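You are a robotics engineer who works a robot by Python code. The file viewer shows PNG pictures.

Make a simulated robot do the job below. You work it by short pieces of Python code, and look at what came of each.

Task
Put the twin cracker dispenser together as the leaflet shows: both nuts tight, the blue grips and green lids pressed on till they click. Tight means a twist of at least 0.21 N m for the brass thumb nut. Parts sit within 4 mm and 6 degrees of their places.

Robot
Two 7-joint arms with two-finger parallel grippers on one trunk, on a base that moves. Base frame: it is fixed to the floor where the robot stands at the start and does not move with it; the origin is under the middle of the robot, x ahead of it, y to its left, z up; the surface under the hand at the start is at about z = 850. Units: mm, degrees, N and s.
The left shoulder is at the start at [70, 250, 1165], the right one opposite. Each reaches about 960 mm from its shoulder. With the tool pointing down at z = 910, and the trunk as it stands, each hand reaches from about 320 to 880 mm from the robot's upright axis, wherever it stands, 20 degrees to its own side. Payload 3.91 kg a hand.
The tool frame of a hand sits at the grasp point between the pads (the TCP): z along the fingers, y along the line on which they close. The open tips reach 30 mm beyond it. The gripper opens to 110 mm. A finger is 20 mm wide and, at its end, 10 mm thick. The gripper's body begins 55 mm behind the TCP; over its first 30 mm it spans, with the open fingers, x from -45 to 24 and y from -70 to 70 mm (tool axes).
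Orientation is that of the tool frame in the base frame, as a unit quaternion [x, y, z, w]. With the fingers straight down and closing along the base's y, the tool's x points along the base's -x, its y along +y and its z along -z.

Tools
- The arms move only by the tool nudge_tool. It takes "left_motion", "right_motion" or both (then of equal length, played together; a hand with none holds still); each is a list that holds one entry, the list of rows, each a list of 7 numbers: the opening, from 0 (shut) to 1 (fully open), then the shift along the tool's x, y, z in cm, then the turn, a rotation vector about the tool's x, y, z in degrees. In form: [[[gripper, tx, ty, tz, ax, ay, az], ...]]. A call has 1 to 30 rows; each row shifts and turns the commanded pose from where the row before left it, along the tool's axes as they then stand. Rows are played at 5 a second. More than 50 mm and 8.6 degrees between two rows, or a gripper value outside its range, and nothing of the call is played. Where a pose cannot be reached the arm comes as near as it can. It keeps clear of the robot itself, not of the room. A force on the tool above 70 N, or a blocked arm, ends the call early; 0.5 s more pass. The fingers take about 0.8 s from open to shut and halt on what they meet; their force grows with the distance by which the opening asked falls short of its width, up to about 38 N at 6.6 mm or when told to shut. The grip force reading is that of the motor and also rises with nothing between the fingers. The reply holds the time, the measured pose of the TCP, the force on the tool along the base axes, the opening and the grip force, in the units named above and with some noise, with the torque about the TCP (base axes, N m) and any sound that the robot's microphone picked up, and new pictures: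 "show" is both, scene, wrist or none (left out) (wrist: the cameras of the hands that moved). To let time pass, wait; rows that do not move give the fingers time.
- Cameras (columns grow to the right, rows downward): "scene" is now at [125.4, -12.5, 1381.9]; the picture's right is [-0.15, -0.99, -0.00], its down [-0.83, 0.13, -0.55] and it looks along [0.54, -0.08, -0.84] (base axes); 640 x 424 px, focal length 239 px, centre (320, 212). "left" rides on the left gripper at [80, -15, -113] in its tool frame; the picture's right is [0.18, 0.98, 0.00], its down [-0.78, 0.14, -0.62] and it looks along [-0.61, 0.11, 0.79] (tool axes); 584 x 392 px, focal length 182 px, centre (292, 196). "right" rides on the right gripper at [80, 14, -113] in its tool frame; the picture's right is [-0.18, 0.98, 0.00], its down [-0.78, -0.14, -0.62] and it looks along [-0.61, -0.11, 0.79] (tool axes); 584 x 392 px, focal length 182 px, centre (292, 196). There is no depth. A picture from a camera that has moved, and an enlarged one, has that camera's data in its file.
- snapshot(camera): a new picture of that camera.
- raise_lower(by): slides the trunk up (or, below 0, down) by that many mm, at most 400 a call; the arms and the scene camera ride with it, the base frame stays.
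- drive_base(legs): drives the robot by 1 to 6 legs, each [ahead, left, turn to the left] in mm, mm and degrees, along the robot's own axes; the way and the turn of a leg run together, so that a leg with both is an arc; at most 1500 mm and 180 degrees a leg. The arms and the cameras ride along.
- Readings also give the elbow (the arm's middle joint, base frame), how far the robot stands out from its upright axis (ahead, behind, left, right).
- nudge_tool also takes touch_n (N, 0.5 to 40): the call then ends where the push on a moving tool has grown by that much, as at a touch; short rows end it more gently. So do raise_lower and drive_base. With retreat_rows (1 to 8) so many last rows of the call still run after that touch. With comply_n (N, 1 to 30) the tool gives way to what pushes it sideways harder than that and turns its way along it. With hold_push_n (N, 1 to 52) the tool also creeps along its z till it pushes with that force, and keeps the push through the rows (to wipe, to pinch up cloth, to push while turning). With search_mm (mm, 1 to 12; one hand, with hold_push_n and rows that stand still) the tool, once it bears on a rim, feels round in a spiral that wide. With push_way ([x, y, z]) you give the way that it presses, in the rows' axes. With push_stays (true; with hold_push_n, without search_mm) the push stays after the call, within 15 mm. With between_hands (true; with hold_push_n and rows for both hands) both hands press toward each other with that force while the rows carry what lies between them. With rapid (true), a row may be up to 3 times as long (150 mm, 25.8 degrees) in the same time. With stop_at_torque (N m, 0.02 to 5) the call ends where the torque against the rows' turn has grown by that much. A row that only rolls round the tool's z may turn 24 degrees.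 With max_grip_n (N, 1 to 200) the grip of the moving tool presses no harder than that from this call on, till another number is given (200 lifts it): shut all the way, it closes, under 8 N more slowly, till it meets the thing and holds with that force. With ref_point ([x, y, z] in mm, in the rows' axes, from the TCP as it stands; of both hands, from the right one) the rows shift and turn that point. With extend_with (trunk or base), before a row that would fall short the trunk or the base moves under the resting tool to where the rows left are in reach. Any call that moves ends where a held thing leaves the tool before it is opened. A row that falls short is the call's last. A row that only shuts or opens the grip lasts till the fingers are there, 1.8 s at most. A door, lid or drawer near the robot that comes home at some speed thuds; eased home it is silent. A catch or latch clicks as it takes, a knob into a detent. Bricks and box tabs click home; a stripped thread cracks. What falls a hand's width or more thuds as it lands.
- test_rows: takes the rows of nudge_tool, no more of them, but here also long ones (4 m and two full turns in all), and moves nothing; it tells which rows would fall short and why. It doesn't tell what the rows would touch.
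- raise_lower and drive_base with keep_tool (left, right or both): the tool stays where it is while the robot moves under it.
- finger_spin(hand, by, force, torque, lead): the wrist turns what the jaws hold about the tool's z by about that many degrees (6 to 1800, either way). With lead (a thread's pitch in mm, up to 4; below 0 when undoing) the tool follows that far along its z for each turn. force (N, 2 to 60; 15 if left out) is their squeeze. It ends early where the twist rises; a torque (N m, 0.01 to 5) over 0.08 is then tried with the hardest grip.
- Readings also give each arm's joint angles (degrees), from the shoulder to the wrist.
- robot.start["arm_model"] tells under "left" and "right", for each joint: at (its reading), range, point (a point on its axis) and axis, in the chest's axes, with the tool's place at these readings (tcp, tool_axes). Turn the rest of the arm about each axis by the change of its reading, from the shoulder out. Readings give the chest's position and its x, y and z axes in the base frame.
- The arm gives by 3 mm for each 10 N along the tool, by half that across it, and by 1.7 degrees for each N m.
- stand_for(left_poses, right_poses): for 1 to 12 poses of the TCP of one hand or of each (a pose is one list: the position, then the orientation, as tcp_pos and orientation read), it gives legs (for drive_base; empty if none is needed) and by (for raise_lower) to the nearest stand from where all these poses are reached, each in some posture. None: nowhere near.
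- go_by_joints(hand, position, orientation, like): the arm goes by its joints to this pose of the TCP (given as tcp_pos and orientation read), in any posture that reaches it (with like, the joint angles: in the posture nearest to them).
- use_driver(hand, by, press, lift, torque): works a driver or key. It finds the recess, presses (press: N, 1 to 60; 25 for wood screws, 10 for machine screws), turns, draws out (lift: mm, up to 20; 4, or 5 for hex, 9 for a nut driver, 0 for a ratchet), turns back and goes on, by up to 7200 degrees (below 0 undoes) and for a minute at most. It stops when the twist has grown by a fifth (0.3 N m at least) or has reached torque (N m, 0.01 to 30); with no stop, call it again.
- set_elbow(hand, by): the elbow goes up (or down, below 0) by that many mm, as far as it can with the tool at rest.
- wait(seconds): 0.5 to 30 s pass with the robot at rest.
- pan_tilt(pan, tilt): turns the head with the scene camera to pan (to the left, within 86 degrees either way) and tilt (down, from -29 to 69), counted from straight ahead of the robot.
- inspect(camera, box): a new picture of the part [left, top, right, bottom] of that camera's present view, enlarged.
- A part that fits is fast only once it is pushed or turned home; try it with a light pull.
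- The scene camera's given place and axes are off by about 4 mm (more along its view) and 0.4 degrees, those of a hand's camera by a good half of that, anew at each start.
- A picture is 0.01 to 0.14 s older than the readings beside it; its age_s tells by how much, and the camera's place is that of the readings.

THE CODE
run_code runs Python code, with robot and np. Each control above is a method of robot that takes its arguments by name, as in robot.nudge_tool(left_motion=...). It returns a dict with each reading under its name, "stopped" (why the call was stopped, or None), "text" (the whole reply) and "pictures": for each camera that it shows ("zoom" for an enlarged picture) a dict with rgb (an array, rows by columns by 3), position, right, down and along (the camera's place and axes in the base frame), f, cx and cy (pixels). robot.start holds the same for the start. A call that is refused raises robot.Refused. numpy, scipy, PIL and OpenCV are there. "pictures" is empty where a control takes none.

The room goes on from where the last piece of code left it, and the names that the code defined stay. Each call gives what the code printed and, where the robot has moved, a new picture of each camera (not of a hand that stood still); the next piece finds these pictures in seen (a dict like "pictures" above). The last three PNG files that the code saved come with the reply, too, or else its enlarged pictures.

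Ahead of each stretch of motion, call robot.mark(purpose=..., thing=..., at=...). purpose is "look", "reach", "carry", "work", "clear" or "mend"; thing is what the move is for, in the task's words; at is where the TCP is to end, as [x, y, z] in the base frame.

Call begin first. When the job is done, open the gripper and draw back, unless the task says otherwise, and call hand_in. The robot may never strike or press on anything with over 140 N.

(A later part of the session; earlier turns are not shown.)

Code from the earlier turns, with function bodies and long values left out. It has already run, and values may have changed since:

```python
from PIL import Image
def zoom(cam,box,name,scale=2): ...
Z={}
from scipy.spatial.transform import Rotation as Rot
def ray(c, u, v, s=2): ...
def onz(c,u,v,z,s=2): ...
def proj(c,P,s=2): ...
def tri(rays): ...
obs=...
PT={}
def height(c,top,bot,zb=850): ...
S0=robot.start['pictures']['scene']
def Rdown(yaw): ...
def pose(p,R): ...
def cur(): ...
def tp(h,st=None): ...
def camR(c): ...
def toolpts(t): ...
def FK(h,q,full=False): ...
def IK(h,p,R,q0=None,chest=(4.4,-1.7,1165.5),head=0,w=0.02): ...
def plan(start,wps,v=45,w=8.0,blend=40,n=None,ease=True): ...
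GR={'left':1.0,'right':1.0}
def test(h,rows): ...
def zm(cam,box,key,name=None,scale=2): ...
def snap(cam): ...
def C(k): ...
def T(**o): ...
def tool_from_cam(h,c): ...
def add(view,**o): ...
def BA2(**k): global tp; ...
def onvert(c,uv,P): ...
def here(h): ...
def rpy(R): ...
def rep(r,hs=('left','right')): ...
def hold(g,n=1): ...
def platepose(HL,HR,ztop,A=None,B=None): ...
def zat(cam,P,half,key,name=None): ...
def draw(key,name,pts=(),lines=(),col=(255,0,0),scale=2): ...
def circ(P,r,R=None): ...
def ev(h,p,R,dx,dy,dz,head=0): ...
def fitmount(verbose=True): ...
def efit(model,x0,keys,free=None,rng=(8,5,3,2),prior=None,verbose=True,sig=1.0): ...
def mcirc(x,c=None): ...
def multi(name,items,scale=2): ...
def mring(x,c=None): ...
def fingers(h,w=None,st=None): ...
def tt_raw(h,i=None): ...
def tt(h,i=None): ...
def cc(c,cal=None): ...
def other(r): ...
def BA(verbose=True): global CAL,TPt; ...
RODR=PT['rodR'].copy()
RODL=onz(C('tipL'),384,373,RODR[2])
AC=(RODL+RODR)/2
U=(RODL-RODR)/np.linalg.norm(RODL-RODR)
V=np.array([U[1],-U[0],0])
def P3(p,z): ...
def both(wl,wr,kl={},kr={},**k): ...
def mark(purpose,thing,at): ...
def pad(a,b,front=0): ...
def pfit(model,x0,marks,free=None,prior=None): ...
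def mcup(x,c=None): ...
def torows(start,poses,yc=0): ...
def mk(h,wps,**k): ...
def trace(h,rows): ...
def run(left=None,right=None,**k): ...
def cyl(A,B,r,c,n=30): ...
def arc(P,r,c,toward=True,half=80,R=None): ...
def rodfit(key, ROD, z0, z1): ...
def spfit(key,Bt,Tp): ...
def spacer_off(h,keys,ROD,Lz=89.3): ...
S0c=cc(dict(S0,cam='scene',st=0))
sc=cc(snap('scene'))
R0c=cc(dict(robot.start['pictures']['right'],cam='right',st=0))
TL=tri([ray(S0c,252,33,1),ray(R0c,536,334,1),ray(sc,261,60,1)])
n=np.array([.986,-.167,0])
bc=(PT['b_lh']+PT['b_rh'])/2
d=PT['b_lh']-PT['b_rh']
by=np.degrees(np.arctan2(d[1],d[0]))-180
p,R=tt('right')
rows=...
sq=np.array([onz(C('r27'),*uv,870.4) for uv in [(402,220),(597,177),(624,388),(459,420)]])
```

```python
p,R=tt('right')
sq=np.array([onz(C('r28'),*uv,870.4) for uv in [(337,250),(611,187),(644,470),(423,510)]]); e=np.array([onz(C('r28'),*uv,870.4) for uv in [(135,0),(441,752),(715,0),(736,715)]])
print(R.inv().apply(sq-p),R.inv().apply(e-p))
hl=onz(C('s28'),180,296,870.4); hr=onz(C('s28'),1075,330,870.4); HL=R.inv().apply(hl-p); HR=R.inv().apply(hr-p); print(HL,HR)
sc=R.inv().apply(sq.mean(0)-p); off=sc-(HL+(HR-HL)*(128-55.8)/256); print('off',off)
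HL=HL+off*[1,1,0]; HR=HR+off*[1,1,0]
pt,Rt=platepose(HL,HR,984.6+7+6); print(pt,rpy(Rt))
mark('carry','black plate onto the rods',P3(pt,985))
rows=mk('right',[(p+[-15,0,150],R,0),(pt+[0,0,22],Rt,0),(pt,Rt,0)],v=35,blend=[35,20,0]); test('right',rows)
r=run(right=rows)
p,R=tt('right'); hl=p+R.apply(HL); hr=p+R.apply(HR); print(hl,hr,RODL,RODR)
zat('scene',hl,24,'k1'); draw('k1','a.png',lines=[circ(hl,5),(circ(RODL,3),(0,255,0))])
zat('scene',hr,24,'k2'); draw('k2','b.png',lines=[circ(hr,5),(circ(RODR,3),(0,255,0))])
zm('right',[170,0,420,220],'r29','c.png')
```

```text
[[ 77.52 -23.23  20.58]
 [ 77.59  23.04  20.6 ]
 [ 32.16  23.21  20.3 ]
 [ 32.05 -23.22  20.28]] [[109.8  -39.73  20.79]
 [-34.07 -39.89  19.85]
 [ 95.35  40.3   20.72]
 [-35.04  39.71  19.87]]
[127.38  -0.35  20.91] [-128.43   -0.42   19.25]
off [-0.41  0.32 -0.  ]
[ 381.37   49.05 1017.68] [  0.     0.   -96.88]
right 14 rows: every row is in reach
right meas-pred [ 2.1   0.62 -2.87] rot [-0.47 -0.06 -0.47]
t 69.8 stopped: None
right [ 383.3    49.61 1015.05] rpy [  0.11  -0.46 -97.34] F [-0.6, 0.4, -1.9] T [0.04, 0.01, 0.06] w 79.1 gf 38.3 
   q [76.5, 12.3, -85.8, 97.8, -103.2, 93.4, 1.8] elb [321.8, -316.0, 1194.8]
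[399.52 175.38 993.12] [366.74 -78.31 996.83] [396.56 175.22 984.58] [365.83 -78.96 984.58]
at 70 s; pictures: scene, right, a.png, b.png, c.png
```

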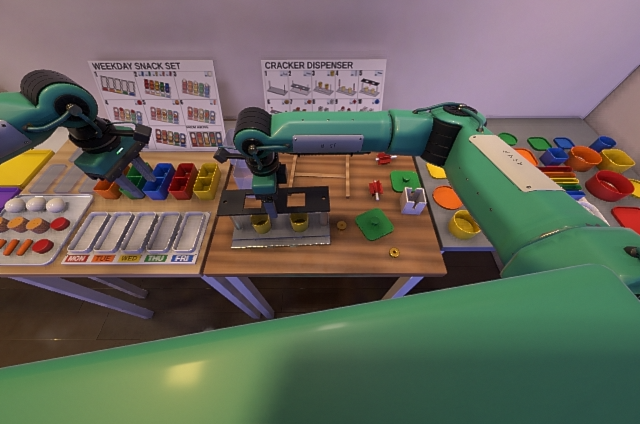

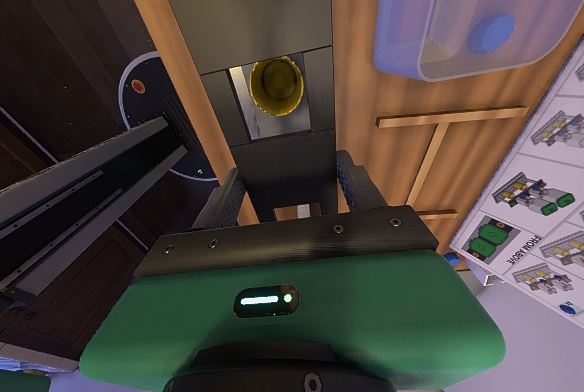

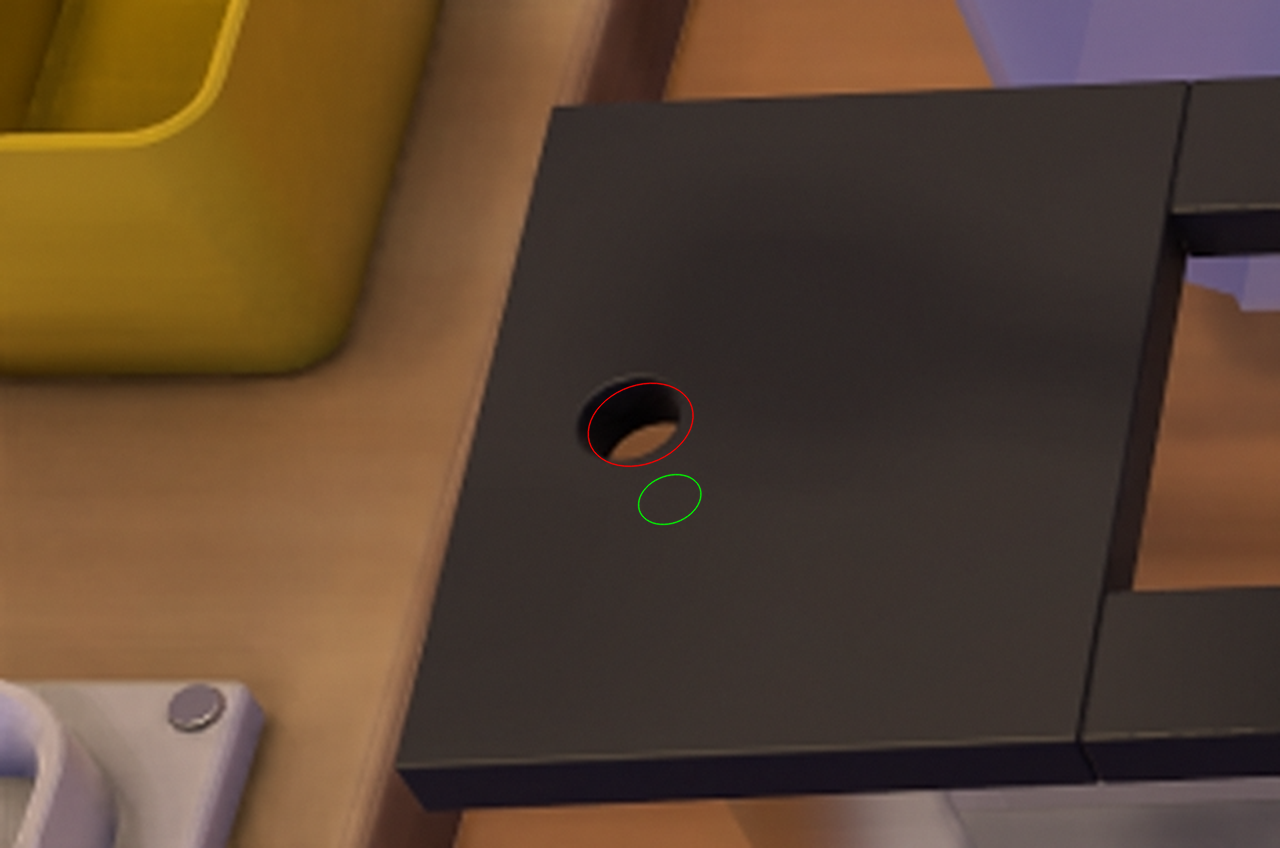

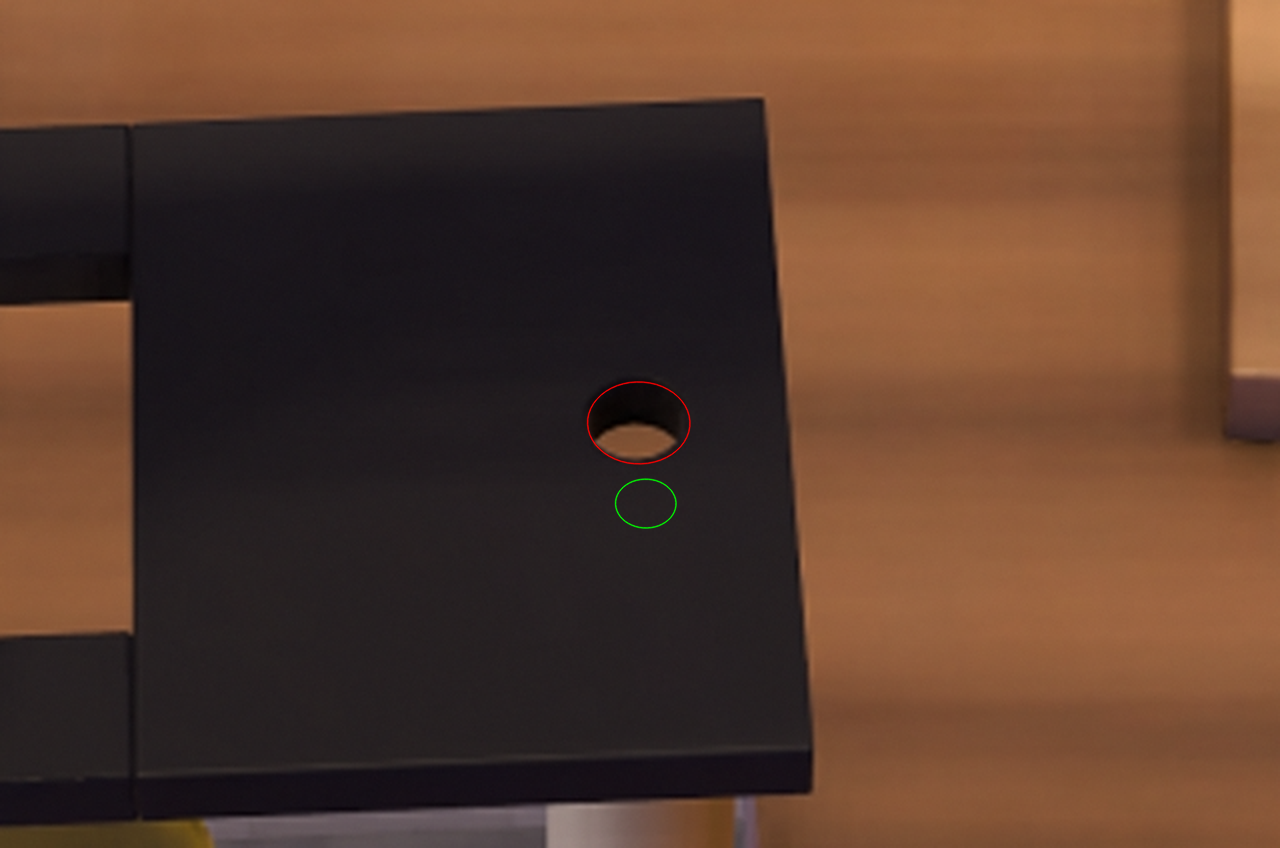

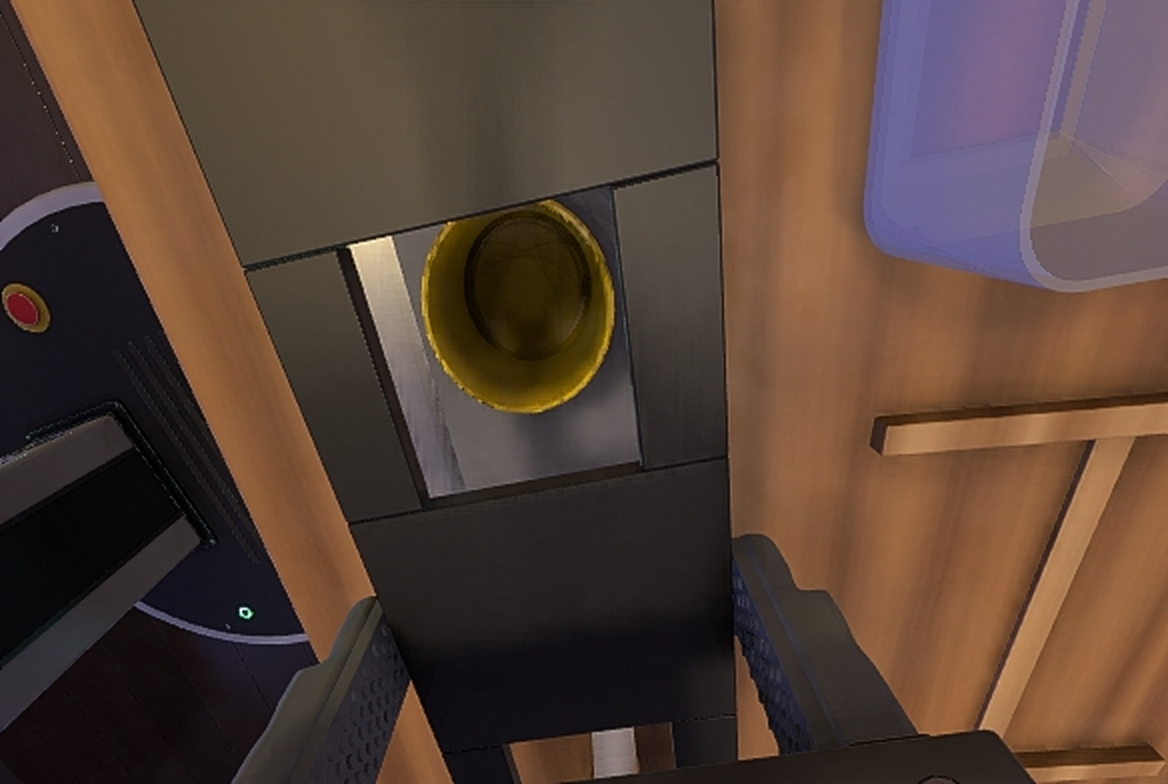

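```python
hl2=onz(C('k1'),629,418,hl[2]+.6); hr2=onz(C('k2'),635,418,hr[2]+.3); print(hl2-RODL,hr2-RODR,np.linalg.norm(hl2-hr2))
HL=R.inv().apply(hl2-p); HR=R.inv().apply(hr2-p)
A_=RODL+[-.3,0,0];B_=RODR+[-.3,0,0]
def platepose2(HL,HR,ztop,A,B):
    Rt=Rot.align_vectors([A-B,[0,0,-1.]],[HL-HR,[0,0,1.]],weights=[np.inf,1])[0]
    m=(A+B)/2; m[2]=ztop; return m-Rt.apply((HL+HR)/2),Rt
pt,Rt=platepose2(HL,HR,995,A_,B_); print(pt,rpy(Rt))
rows=torows(here('right'),[(pt,Rt,0),(pt-[0,0,1.5],Rt,0)]+[(pt-[0,0,z],Rt,0) for z in (5,9,13,17)])
r=run(right=rows,touch_n=5)
p,R=tt('right'); hl=p+R.apply(HL); hr=p+R.apply(HR); print(hl,hr)
zat('scene',hl,24,'k1'); zat('scene',hr,24,'k2'); multi('a.png',[('k1',[circ(hl,5),(circ(RODL,3),(0,255,0))]),('k2',[circ(hr,5),(circ(RODR,3),(0,255,0))])])
```

```text
[3.48 1.1  9.13] [ 1.33  0.96 12.54] 256.468350994654
[ 380.6    48.32 1014.63] [  0.     0.3  -96.87]
right meas-pred [ 0.63  1.62 13.48] rot [ 0.3  -0.15  0.54]
t 71.4 stopped: stopped in row 5 (right hand): the force on the tool changed by as much as was asked; the commanded pose now lies on the row's line, as far along as the tool got
right [ 381.24   49.92 1011.11] rpy [  0.12   0.62 -96.33] F [0.7, -1.0, -0.5] T [0.01, -0.02, 0.03] w 79.1 gf 37.3 
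   q [75.9, 12.8, -85.9, 98.6, -103.8, 92.2, 1.0] elb [323.0, -318.2, 1189.5]
[395.78 177.28 992.19] [367.39 -77.61 990.77]
at 71 s; pictures: scene, right, a.png
```

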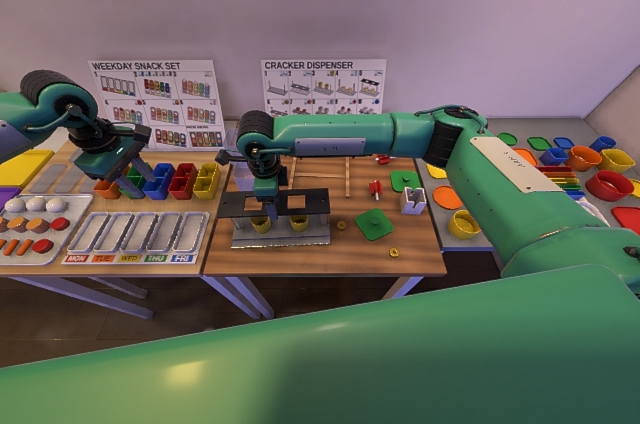

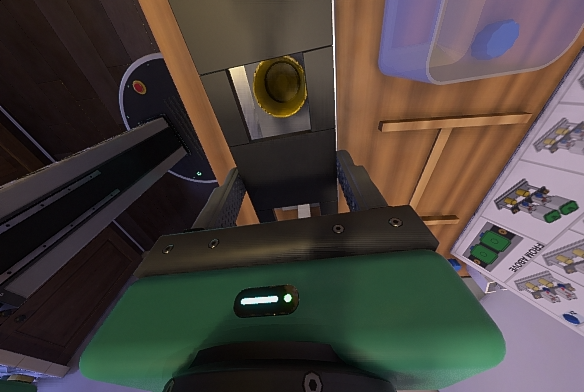

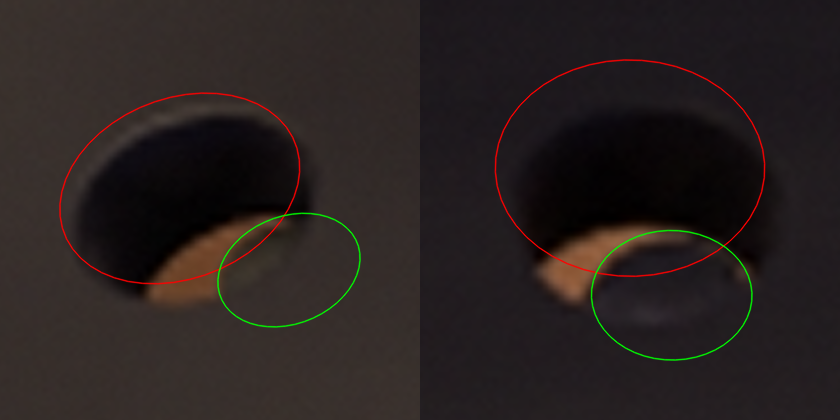

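```python
def gam(key,name,g=.6,scale=2):
    im=(255*(Z[key]['rgb']/255.)**g).astype(np.uint8); Image.fromarray(im).resize((im.shape[1]*scale,im.shape[0]*scale),Image.LANCZOS).save(name)
zat('scene',hl,10,'k1'); zat('scene',hr,10,'k2'); gam('k1','a.png'); gam('k2','b.png')
print(proj(C('k1'),RODL),proj(C('k2'),RODR)); print(cur()['right_tcp_pos'],tt_raw('right')[0],cur()['right_orientation'])
```

```text
[697.98 467.09] [658.67 481.32]
[380.4, 50.4, 1011.9] [ 382.08   49.43 1010.32] [0.745, 0.668, 0.003, -0.003]
at 71 s; pictures: a.png, b.png
```

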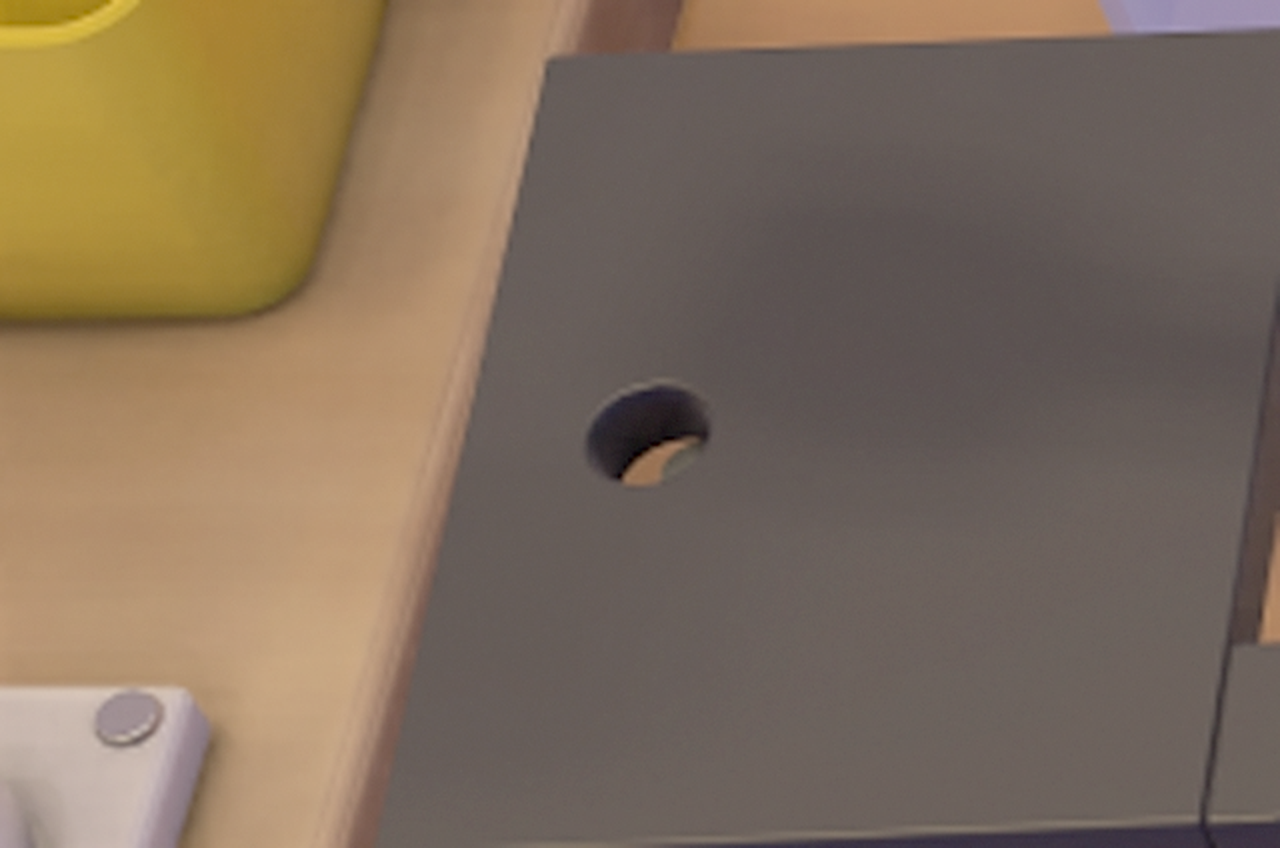

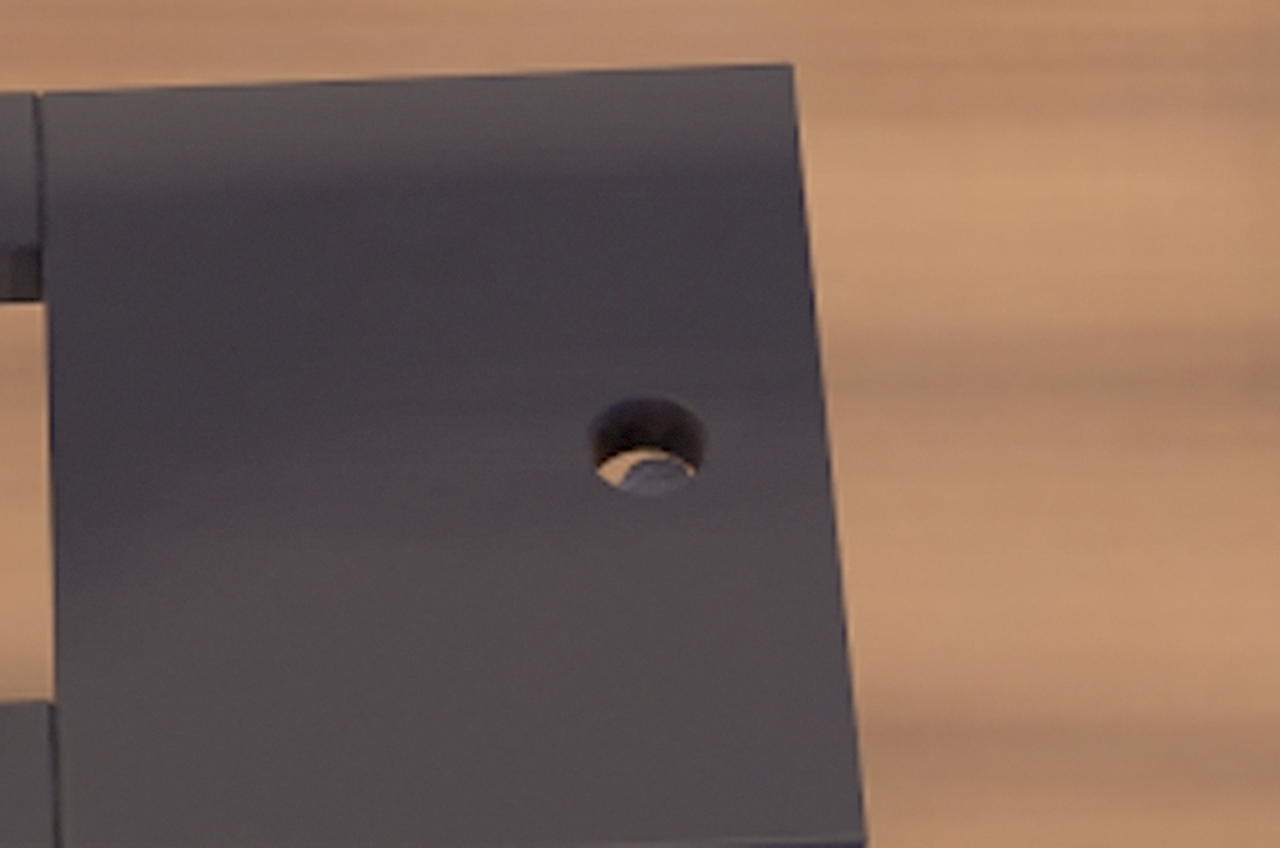

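```python
for zt in (990,991,992):
    print(zt,onz(C('k1'),648,434,zt)-onz(C('k1'),698,471,984.6),onz(C('k2'),649,447,zt)-onz(C('k2'),658,486,984.6))
# underside edge of the holes, seen through them
def mh(x): return [circ(x[:3],x[3]),circ([x[0],x[1],x[2]-x[4]],x[3])]
a=pfit(mh,[*hl[:2],991.5,5,6.5],[('k1',0,(660,379)),('k1',0,(586,440)),('k1',0,(712,420)),('k1',0,(640,488)),('k1',1,(660,444)),('k1',1,(628,470))],free=[0,1,3,4])
b=pfit(mh,[*hr[:2],990.5,5,6.5],[('k2',0,(650,396)),('k2',0,(589,445)),('k2',0,(708,445)),('k2',0,(650,497)),('k2',1,(650,448)),('k2',1,(605,462))],free=[0,1,3,4])
```

```text
990 [0.24 2.25 5.4 ] [0.14 0.78 5.4 ]
991 [-0.55  1.88  6.4 ] [-0.59  0.92  6.4 ]
992 [-1.34  1.51  7.4 ] [-1.32  1.05  7.4 ]
[395.24 176.81 991.5    5.19   7.77] res [ 2.8 -1.9 -2.2  2.6  0.6 -0.7]
[365.21 -77.94 990.5    4.99   6.96] res [ 1.6 -1.3 -1.3  1.6 -0.   0.1]
at 71 s; pictures: none, as the robot has not moved
```

```python
p,R=tt('right'); d=np.array([0.9,-1.3,0])
rows=torows(here('right'),[(p+d+[0,0,.3],R,0)]+[(p+d-[0,0,z],R,0) for z in (1.5,4,8,12,16,20,23,26,28.5)])
r=run(right=rows,touch_n=9)
zm('scene',[210,175,340,260],'k1','a.png')
```

```text
right meas-pred [-0.88  0.5   6.89] rot [ 0.94 -0.2  -0.33]
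t 73.9 stopped: stopped in row 10 (right hand): the force on the tool changed by as much as was asked; the commanded pose now lies on the row's line, as far along as the tool got
right [381.27  49.12 989.5 ] rpy [  0.21   1.58 -96.66] F [-0.3, -2.7, 0.4] T [0.23, -0.02, -0.07] w 79.1 gf 38.2 
   q [74.2, 13.3, -87.0, 98.2, -105.8, 90.0, 0.8] elb [318.9, -321.8, 1178.6]
at 74 s; pictures: scene, right, a.png
```

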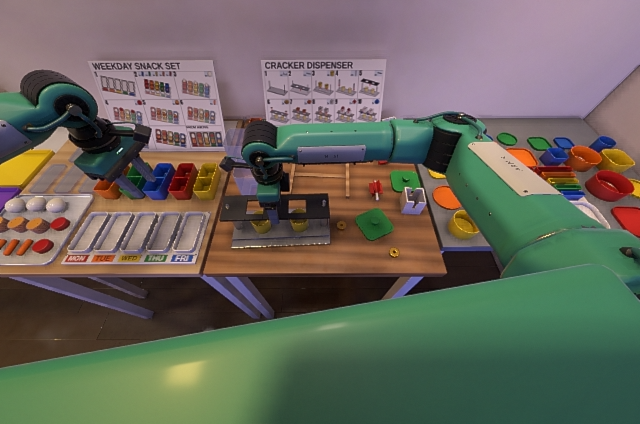

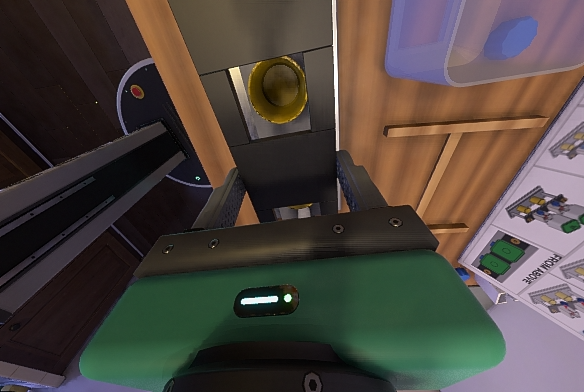

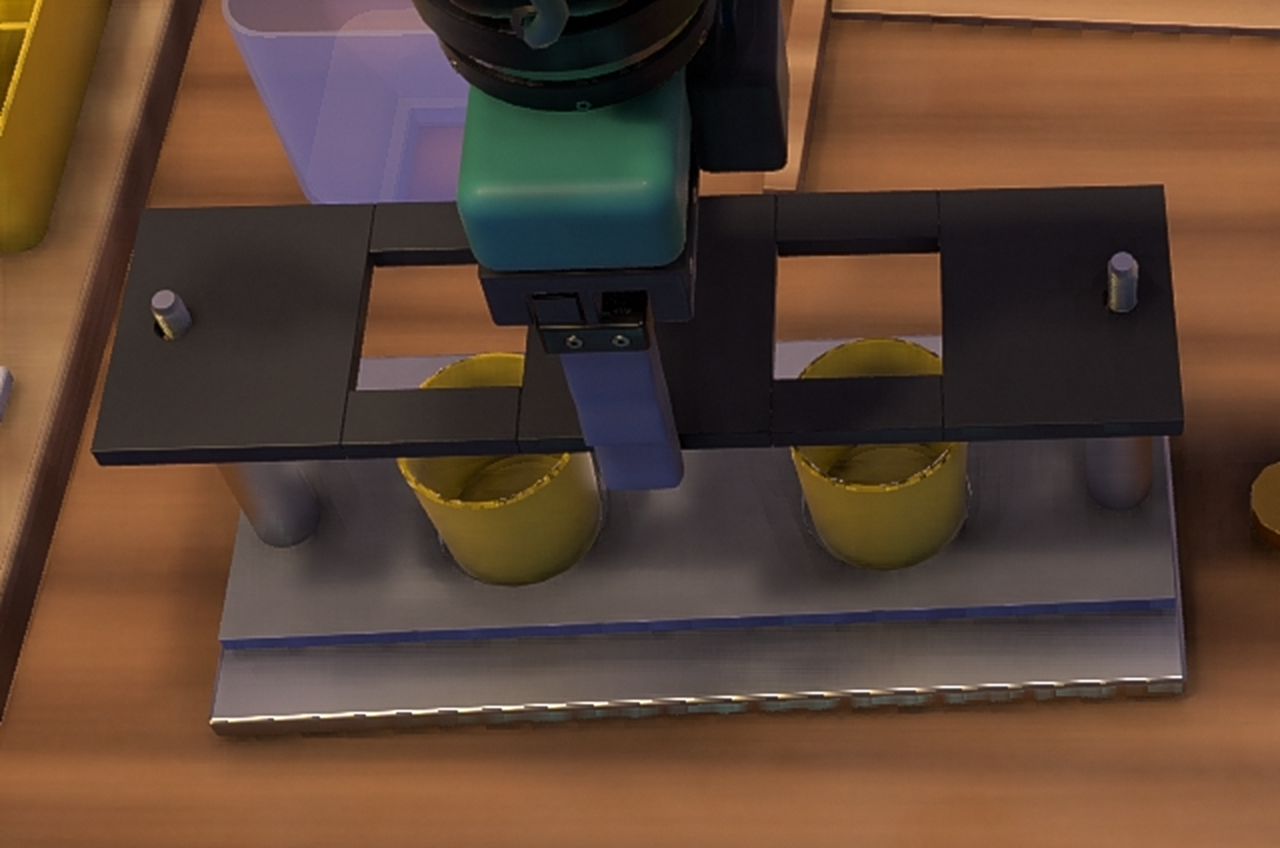

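```python
p,R=tt('right'); R2=Rot.from_rotvec(-1.3*V,degrees=True)*R; R1=Rot.from_rotvec(-.65*V,degrees=True)*R; print(rpy(R2))
rows=torows(here('right'),[(p+[0,-.3,-1.7],R1,0),(p+[0,-.6,-3.5],R2,0),(p+[0,-.6,-5.5],R2,0)])
r=run(right=rows)
zm('scene',[210,175,340,260],'k1','a.png')
```

```text
[  0.2    0.28 -96.66]
right meas-pred [-0.2   0.79  5.08] rot [-0.02 -0.12  0.05]
t 74.5 stopped: None
right [381.07  49.31 989.07] rpy [  0.33   0.28 -96.6 ] F [0.1, -0.1, 9.5] T [0.49, -0.05, -0.11] w 79.2 gf 37.3 
   q [74.5, 12.7, -87.3, 97.6, -105.7, 90.8, 0.7] elb [320.4, -318.5, 1179.4]
at 75 s; pictures: scene, a.png
```

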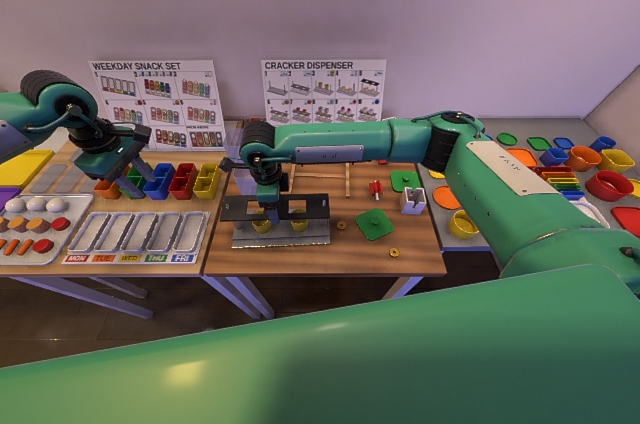

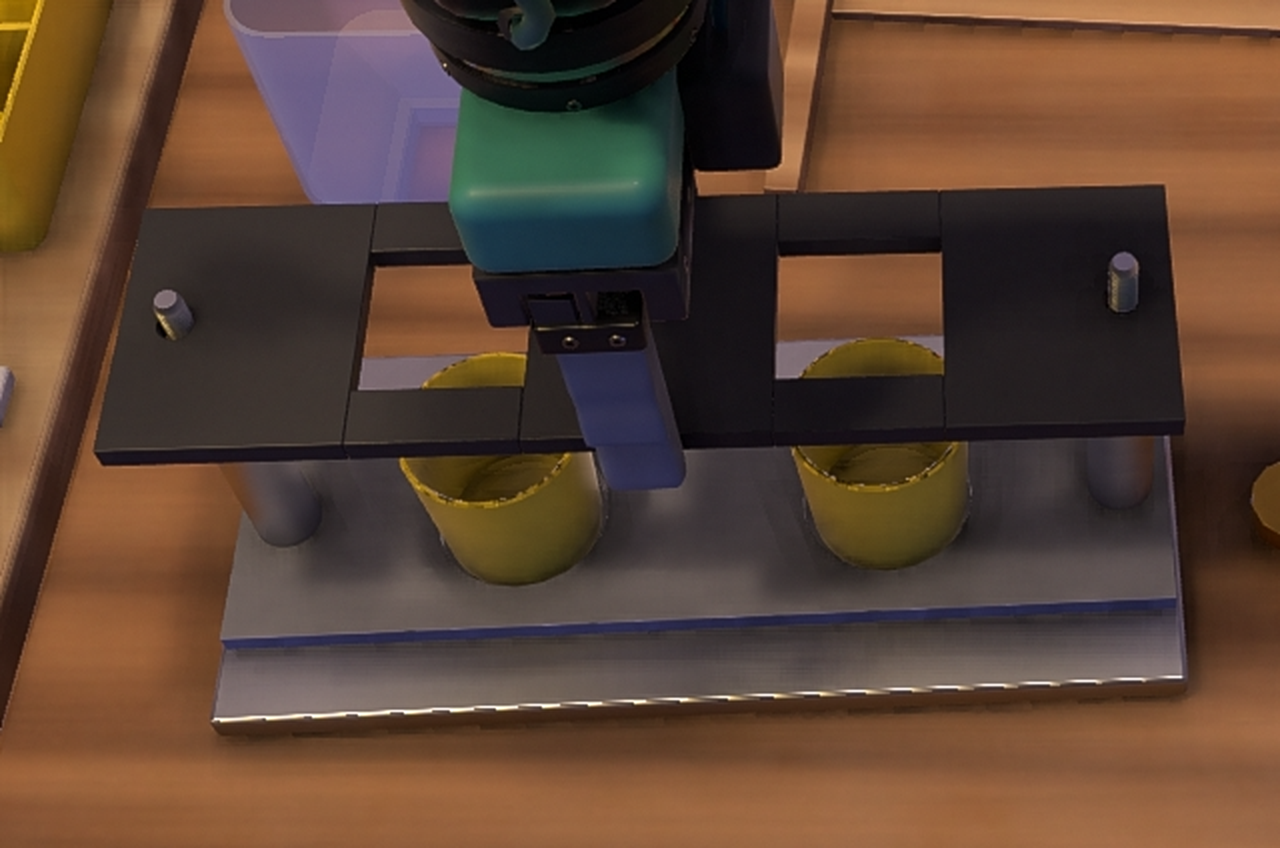

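```python
p,R=tt('right'); zat('scene',p+[0,30,110],48,'g1')
def T2W(L): return p+R.apply(np.array(L,float))
lines=[T2W([[x,14,-60],[x,14,-160]]) for x in (40,60,80,100)]+[(T2W([[30,14,z],[110,14,z]]),(0,255,0)) for z in (-100,-120,-140)]+[(T2W([[x,-60,-55],[x,-60,-110]]),(0,0,255)) for x in (-24,24)]+[(circ(T2W([[0,0,-110]])[0],40),(255,255,0))]
draw('g1','a.png',lines=lines)
print((PT['nut1']-AC)@U,(PT['nut1']-AC)@V)
zat('scene',PT['nut1'],12,'n1','b.png')
```

```text
-183.13192320777958 -5.5740648229965295
at 75 s; pictures: a.png, b.png
```

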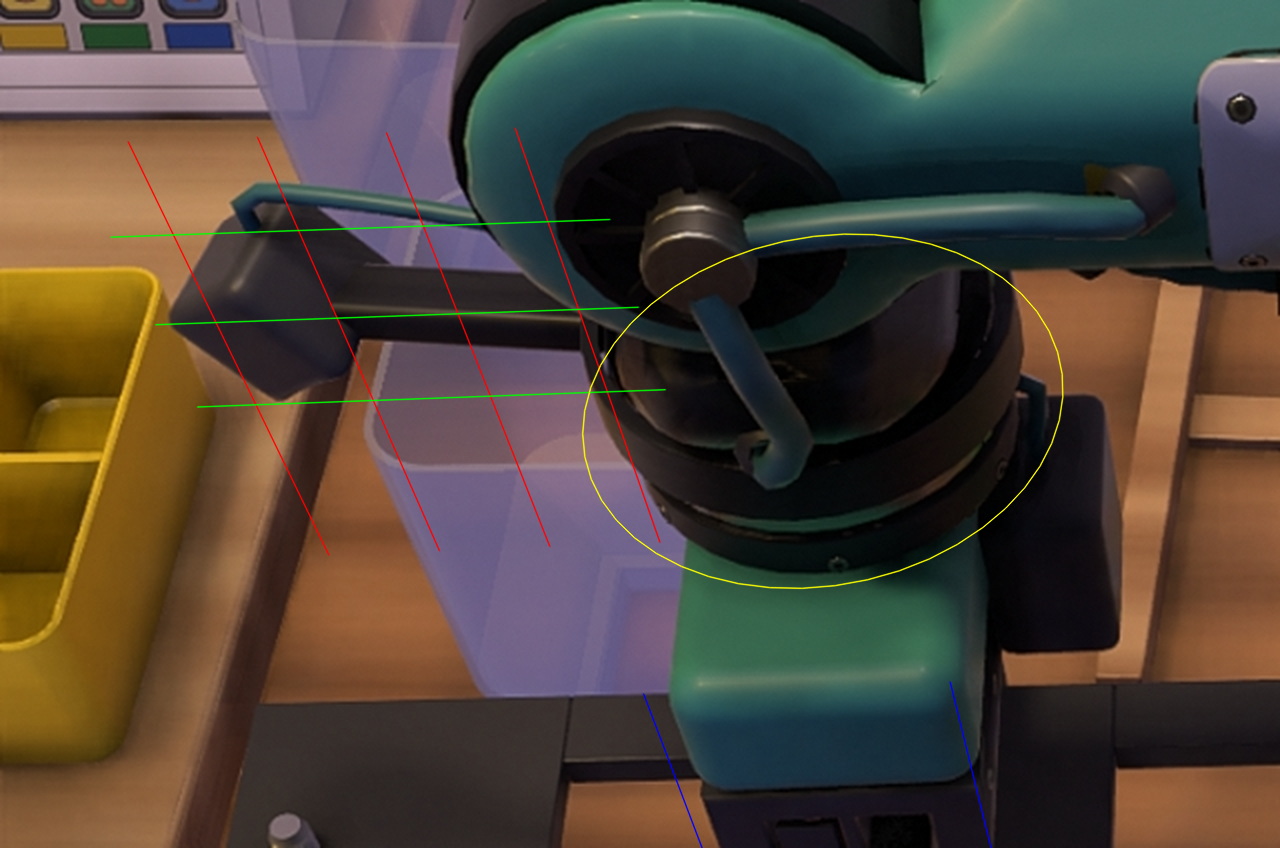

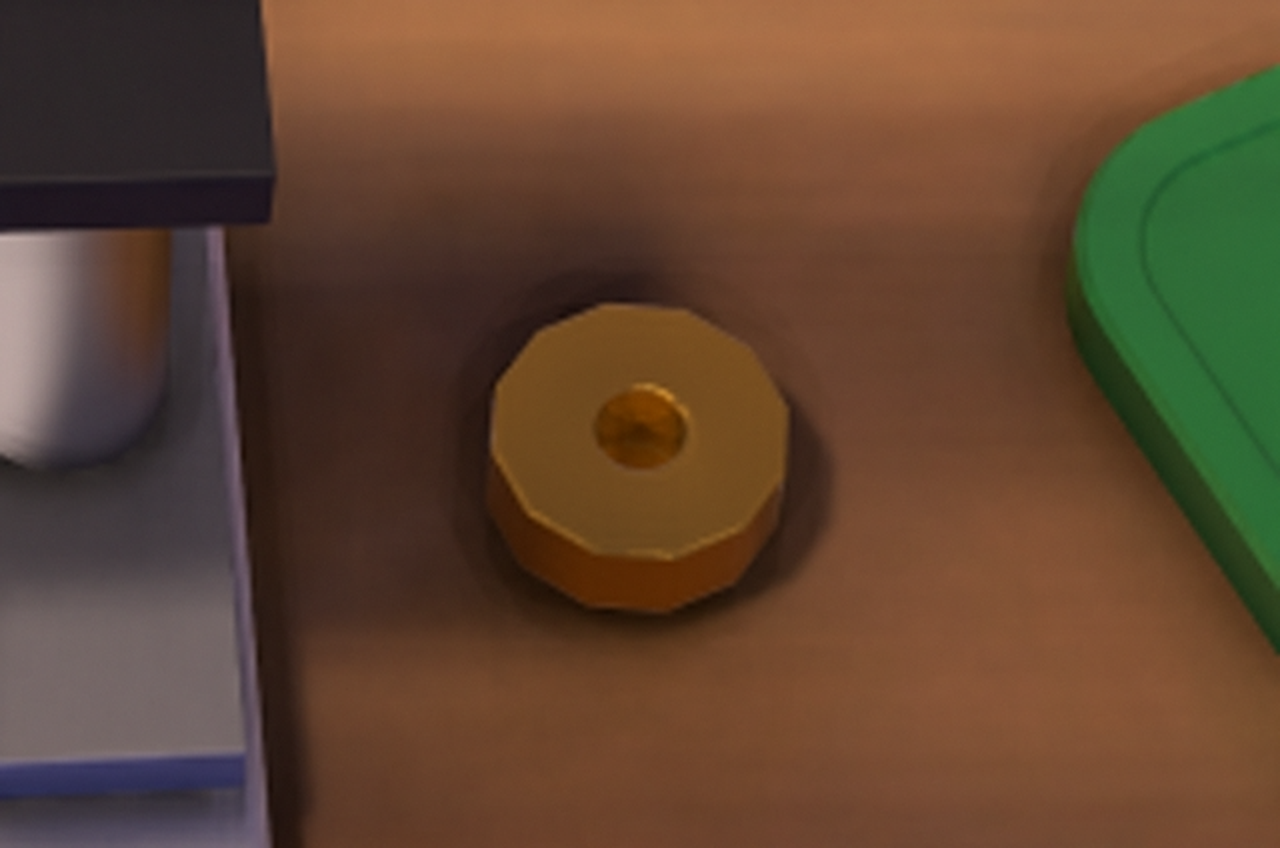

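```python
def poly(P,r,a0,n=12,m=5):
    a=np.radians(a0)+np.arange(n+1)*2*np.pi/n; V_=np.array(P)+np.stack([np.cos(a),np.sin(a),0*a],1)*r
    return [V_[i]+(V_[i+1]-V_[i])*np.linspace(.1,.9,m)[:,None] for i in range(n)]
cs=np.array([onz(C('n1'),*uv,864.8) for uv in [(596,554),(668,557),(735,531),(781,478),(790,412),(754,348),(690,309),(610,304),(537,330),(495,383),(492,450),(527,513)]]); cn=cs.mean(0)
an=np.degrees(np.arctan2(cs[:,1]-cn[1],cs[:,0]-cn[0])); a0=np.degrees(np.angle(np.exp(1j*np.radians(an*12)).mean()))/12; print(cn,np.linalg.norm(cs-cn,axis=1).mean(),'corner angle',a0)
# closing direction = yaw+90; flats' normals at a0+15 mod 30
ny=((a0+15-90+97+15)%30)-15-97; print(ny)
p,R=tt('right'); GR['right']=.87
n1=PT['nut1']
Rr=hold(.87)+mk('right',[(P3(p,1045),R,.87),(P3(n1,1045),Rdown(ny),.42),(P3(n1,925),Rdown(ny),.42)],v=38,blend=[25,25,0])
L=mk('left',[(np.array([590,310,1100.]),Rdown(20),.6)],v=30); L,Rr=pad(L,Rr)
t=robot.test_rows(left_motion=[L],right_motion=[Rr])['text']; print(t); print(np.hstack([trace('left',L),trace('right',Rr)]).round(0))
```

```text
[ 353.01 -132.79  864.8 ] 14.391586382856394 corner angle -0.9242964235512
-105.9242964235512
every row is in reach
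[[ 434.  337. 1090.  381.   49.  989.]
 [ 460.  333. 1092.  381.   49. 1007.]
 [ 485.  328. 1093.  380.   42. 1040.]
 [ 511.  324. 1095.  375.    7. 1045.]
 [ 536.  319. 1097.  369.  -28. 1045.]
 [ 562.  315. 1098.  364.  -63. 1045.]
 [ 581.  312. 1099.  359.  -98. 1045.]
 [ 590.  310. 1100.  354. -130. 1035.]
 [ 590.  310. 1100.  354. -133. 1000.]
 [ 590.  310. 1100.  354. -133.  964.]
 [ 590.  310. 1100.  354. -133.  937.]
 [ 590.  310. 1100.  354. -133.  925.]]
at 75 s; pictures: scene
```

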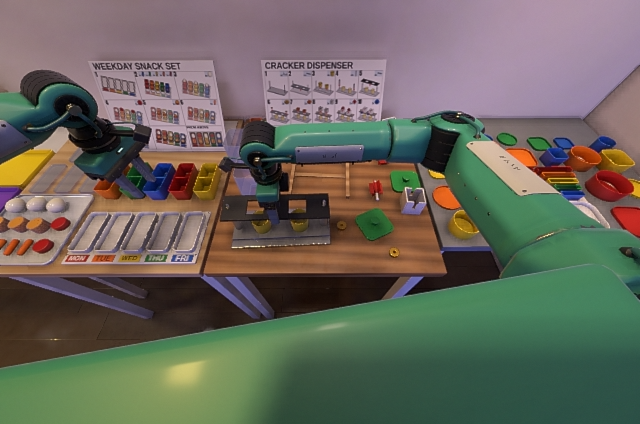

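```python
ny=-101
Rr=hold(.87)+mk('right',[(P3(p,1045),R,.87),(P3(n1,1045)-2*U,Rdown(ny),.42),(P3(n1,925)-1*U,Rdown(ny),.42)],v=36,blend=[25,25,0])
L=mk('left',[(np.array([590,310,1100.]),Rdown(20),.6)],v=30); L,Rr=pad(L,Rr)
mark('reach','brass thumb nut',P3(n1,885))
r=run(left=L,right=Rr)
zm('right',[200,60,380,210],'r33','a.png'); zm('scene',[210,175,340,260],'s33','b.png')
def mnut(x,c=None): return poly(x[:3],x[3],x[4])
y=efit(mnut,[*n1,14.3,-1],['r33'],free=[0,1,3,4],rng=(10,6,3,2)); print(y[:3]-n1, y[:2]-tt('right')[0][:2]); multi('c.png',[('r33',mnut(y))])
```

```text
left meas-pred [-0.03 -1.69  0.52] rot [-0.03  0.28 -0.02]
right meas-pred [-1.31 -1.25 -2.25] rot [-0.97  0.39  0.1 ]
t 78.4 stopped: None
left [ 589.97  308.46 1100.48] rpy [ 0.07  0.27 19.98] F [0.0, -0.3, -0.6] T [0.01, 0.02, -0.01] w 66.2 gf 0.1 
   q [88.3, 39.3, -85.5, 71.5, -92.3, 93.0, -127.8] elb [261.9, 488.1, 1276.2]
right [ 352.3  -135.2   922.84] rpy [  -0.2    -1.02 -100.9 ] F [1.3, -0.5, -0.3] T [0.02, -0.03, -0.03] w 46.6 gf 0.1 
   q [66.8, 38.6, -89.1, 113.3, -112.2, 85.8, -3.7] elb [238.1, -482.4, 1155.3]
[ 354.08 -127.85  864.82   18.95   33.1 ] med 0.0
[0.4  5.16 0.  ] [1.79 7.35]
at 78 s; pictures: scene, right, left, a.png, b.png, c.png
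```

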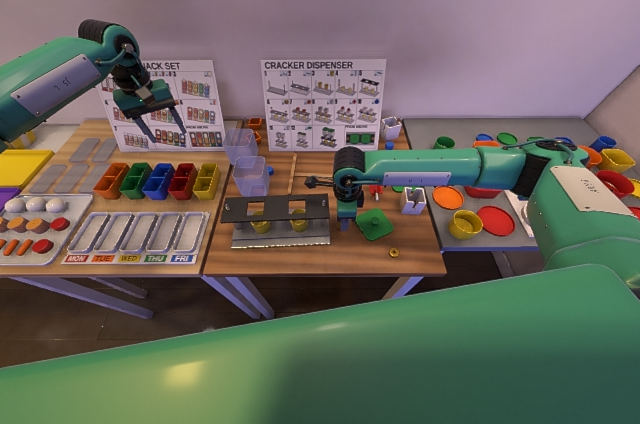

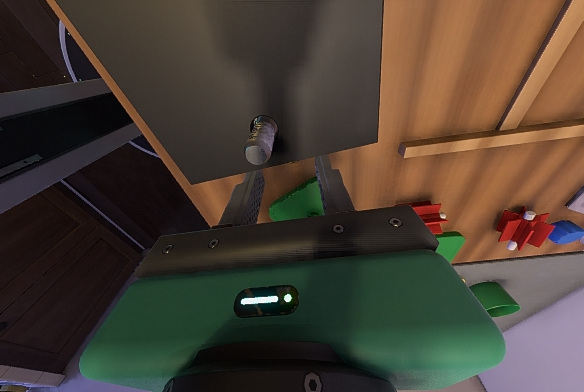

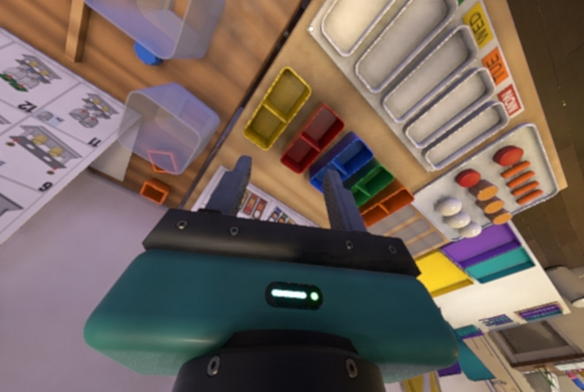

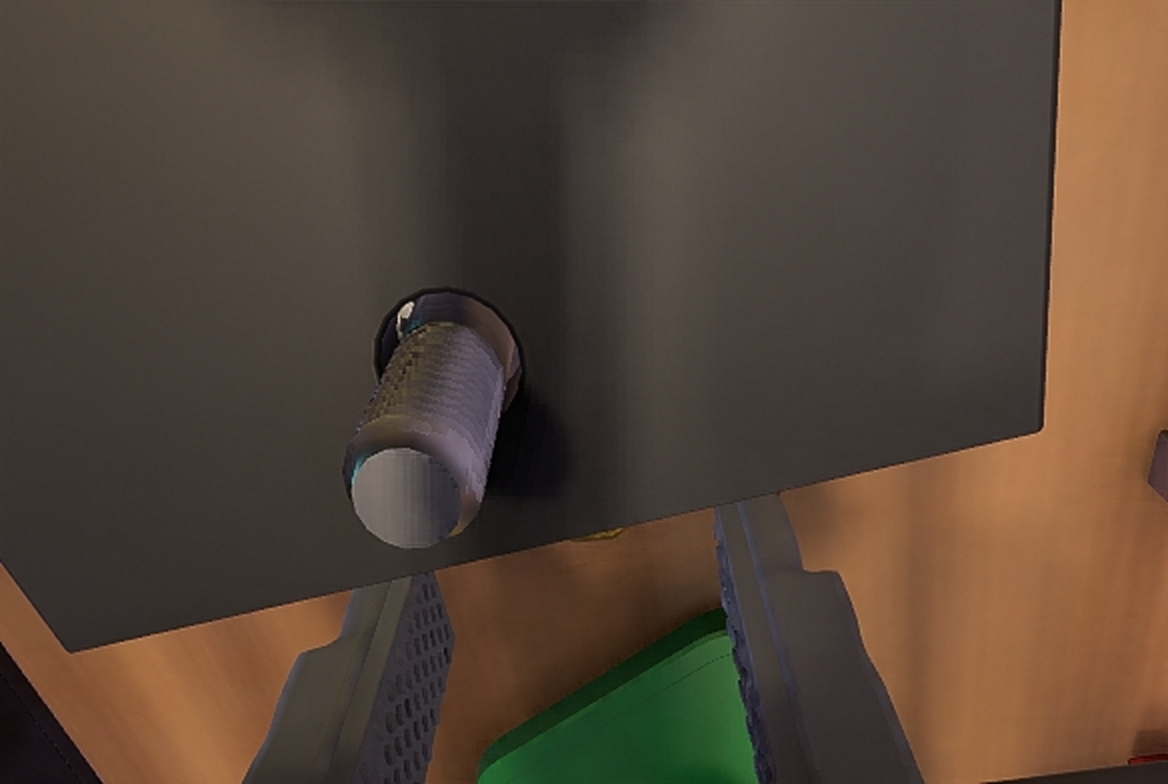

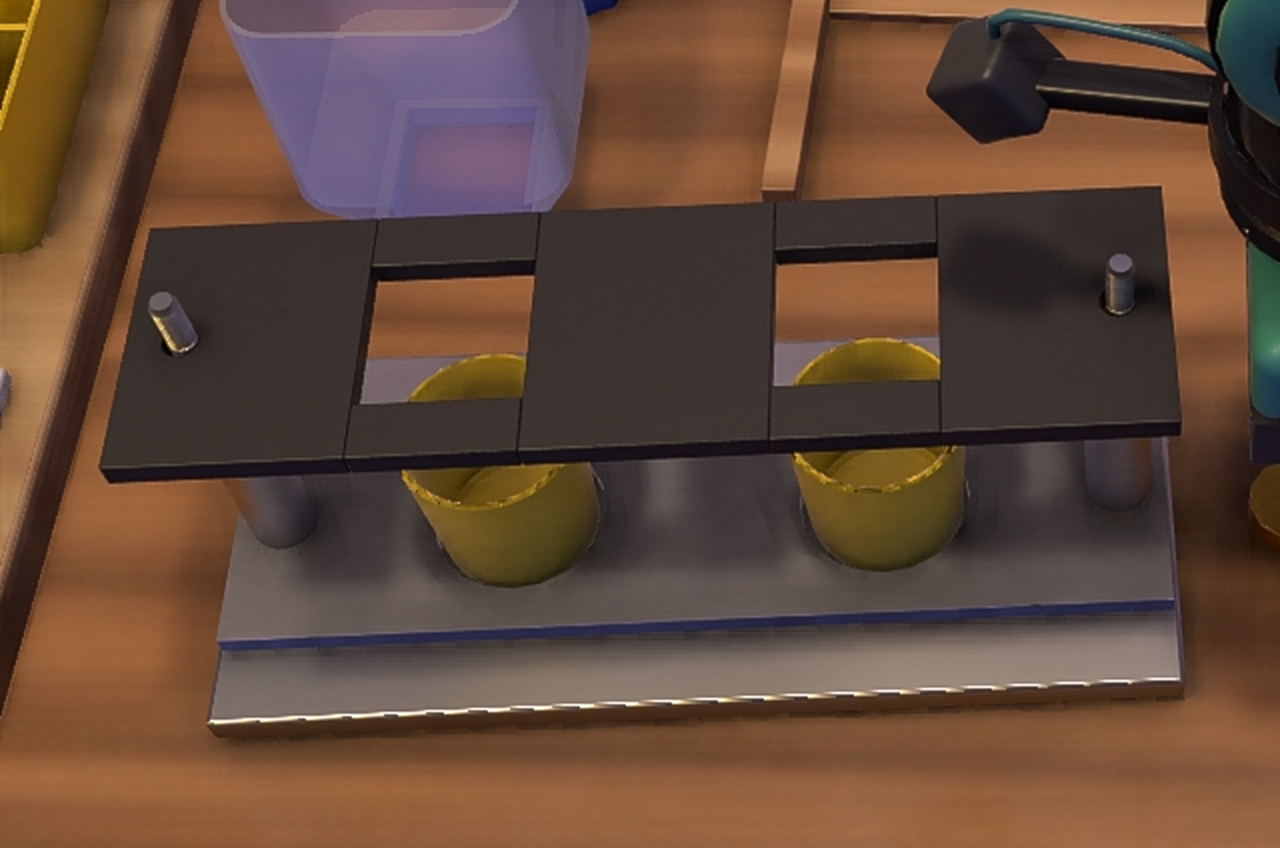

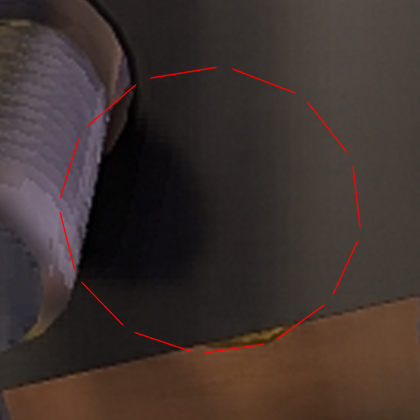

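```python
print('rod by hand cam',onz(C('r33'),407,498,984.6)-RODR,'scene',onz(C('s33'),1120,263,984.6)-RODR,onz(C('s33'),160,301,984.6)-RODL)
print('plate top',[onvert(C('s33'),uv,AC+a*U+b*V)[0][2].round(1) for uv,a,b in [((101,468),144,-40),((151,229),144,40),((1160,187),-144,40),((1181,423),-144,-40)]])
r=run(right=mk('right',[(P3([353.3,-133.0],884.7),Rdown(ny),.42)],v=16)+hold(.42)+hold(0),max_grip_n=25)
zat('scene',P3(n1,880),14,'s34','a.png')
```

```text
rod by hand cam [0.64 0.17 0.02] scene [-0.41  0.15  0.02] [-0.28  0.05  0.02]
plate top [np.float64(964.8), np.float64(964.2), np.float64(964.9), np.float64(965.3)]
right meas-pred [-1.25 -1.51  1.1 ] rot [-0.18  0.11 -0.  ]
t 80.5 stopped: None
right [ 352.43 -134.04  885.46] rpy [  -0.07   -0.2  -101.  ] F [-1.1, -0.9, 1.5] T [0.01, -0.01, -0.02] w 27.4 gf 21.7 
   q [63.7, 38.0, -90.5, 110.6, -115.6, 82.2, -4.7] elb [234.7, -482.6, 1139.1]
at 81 s; pictures: scene, right, a.png
```

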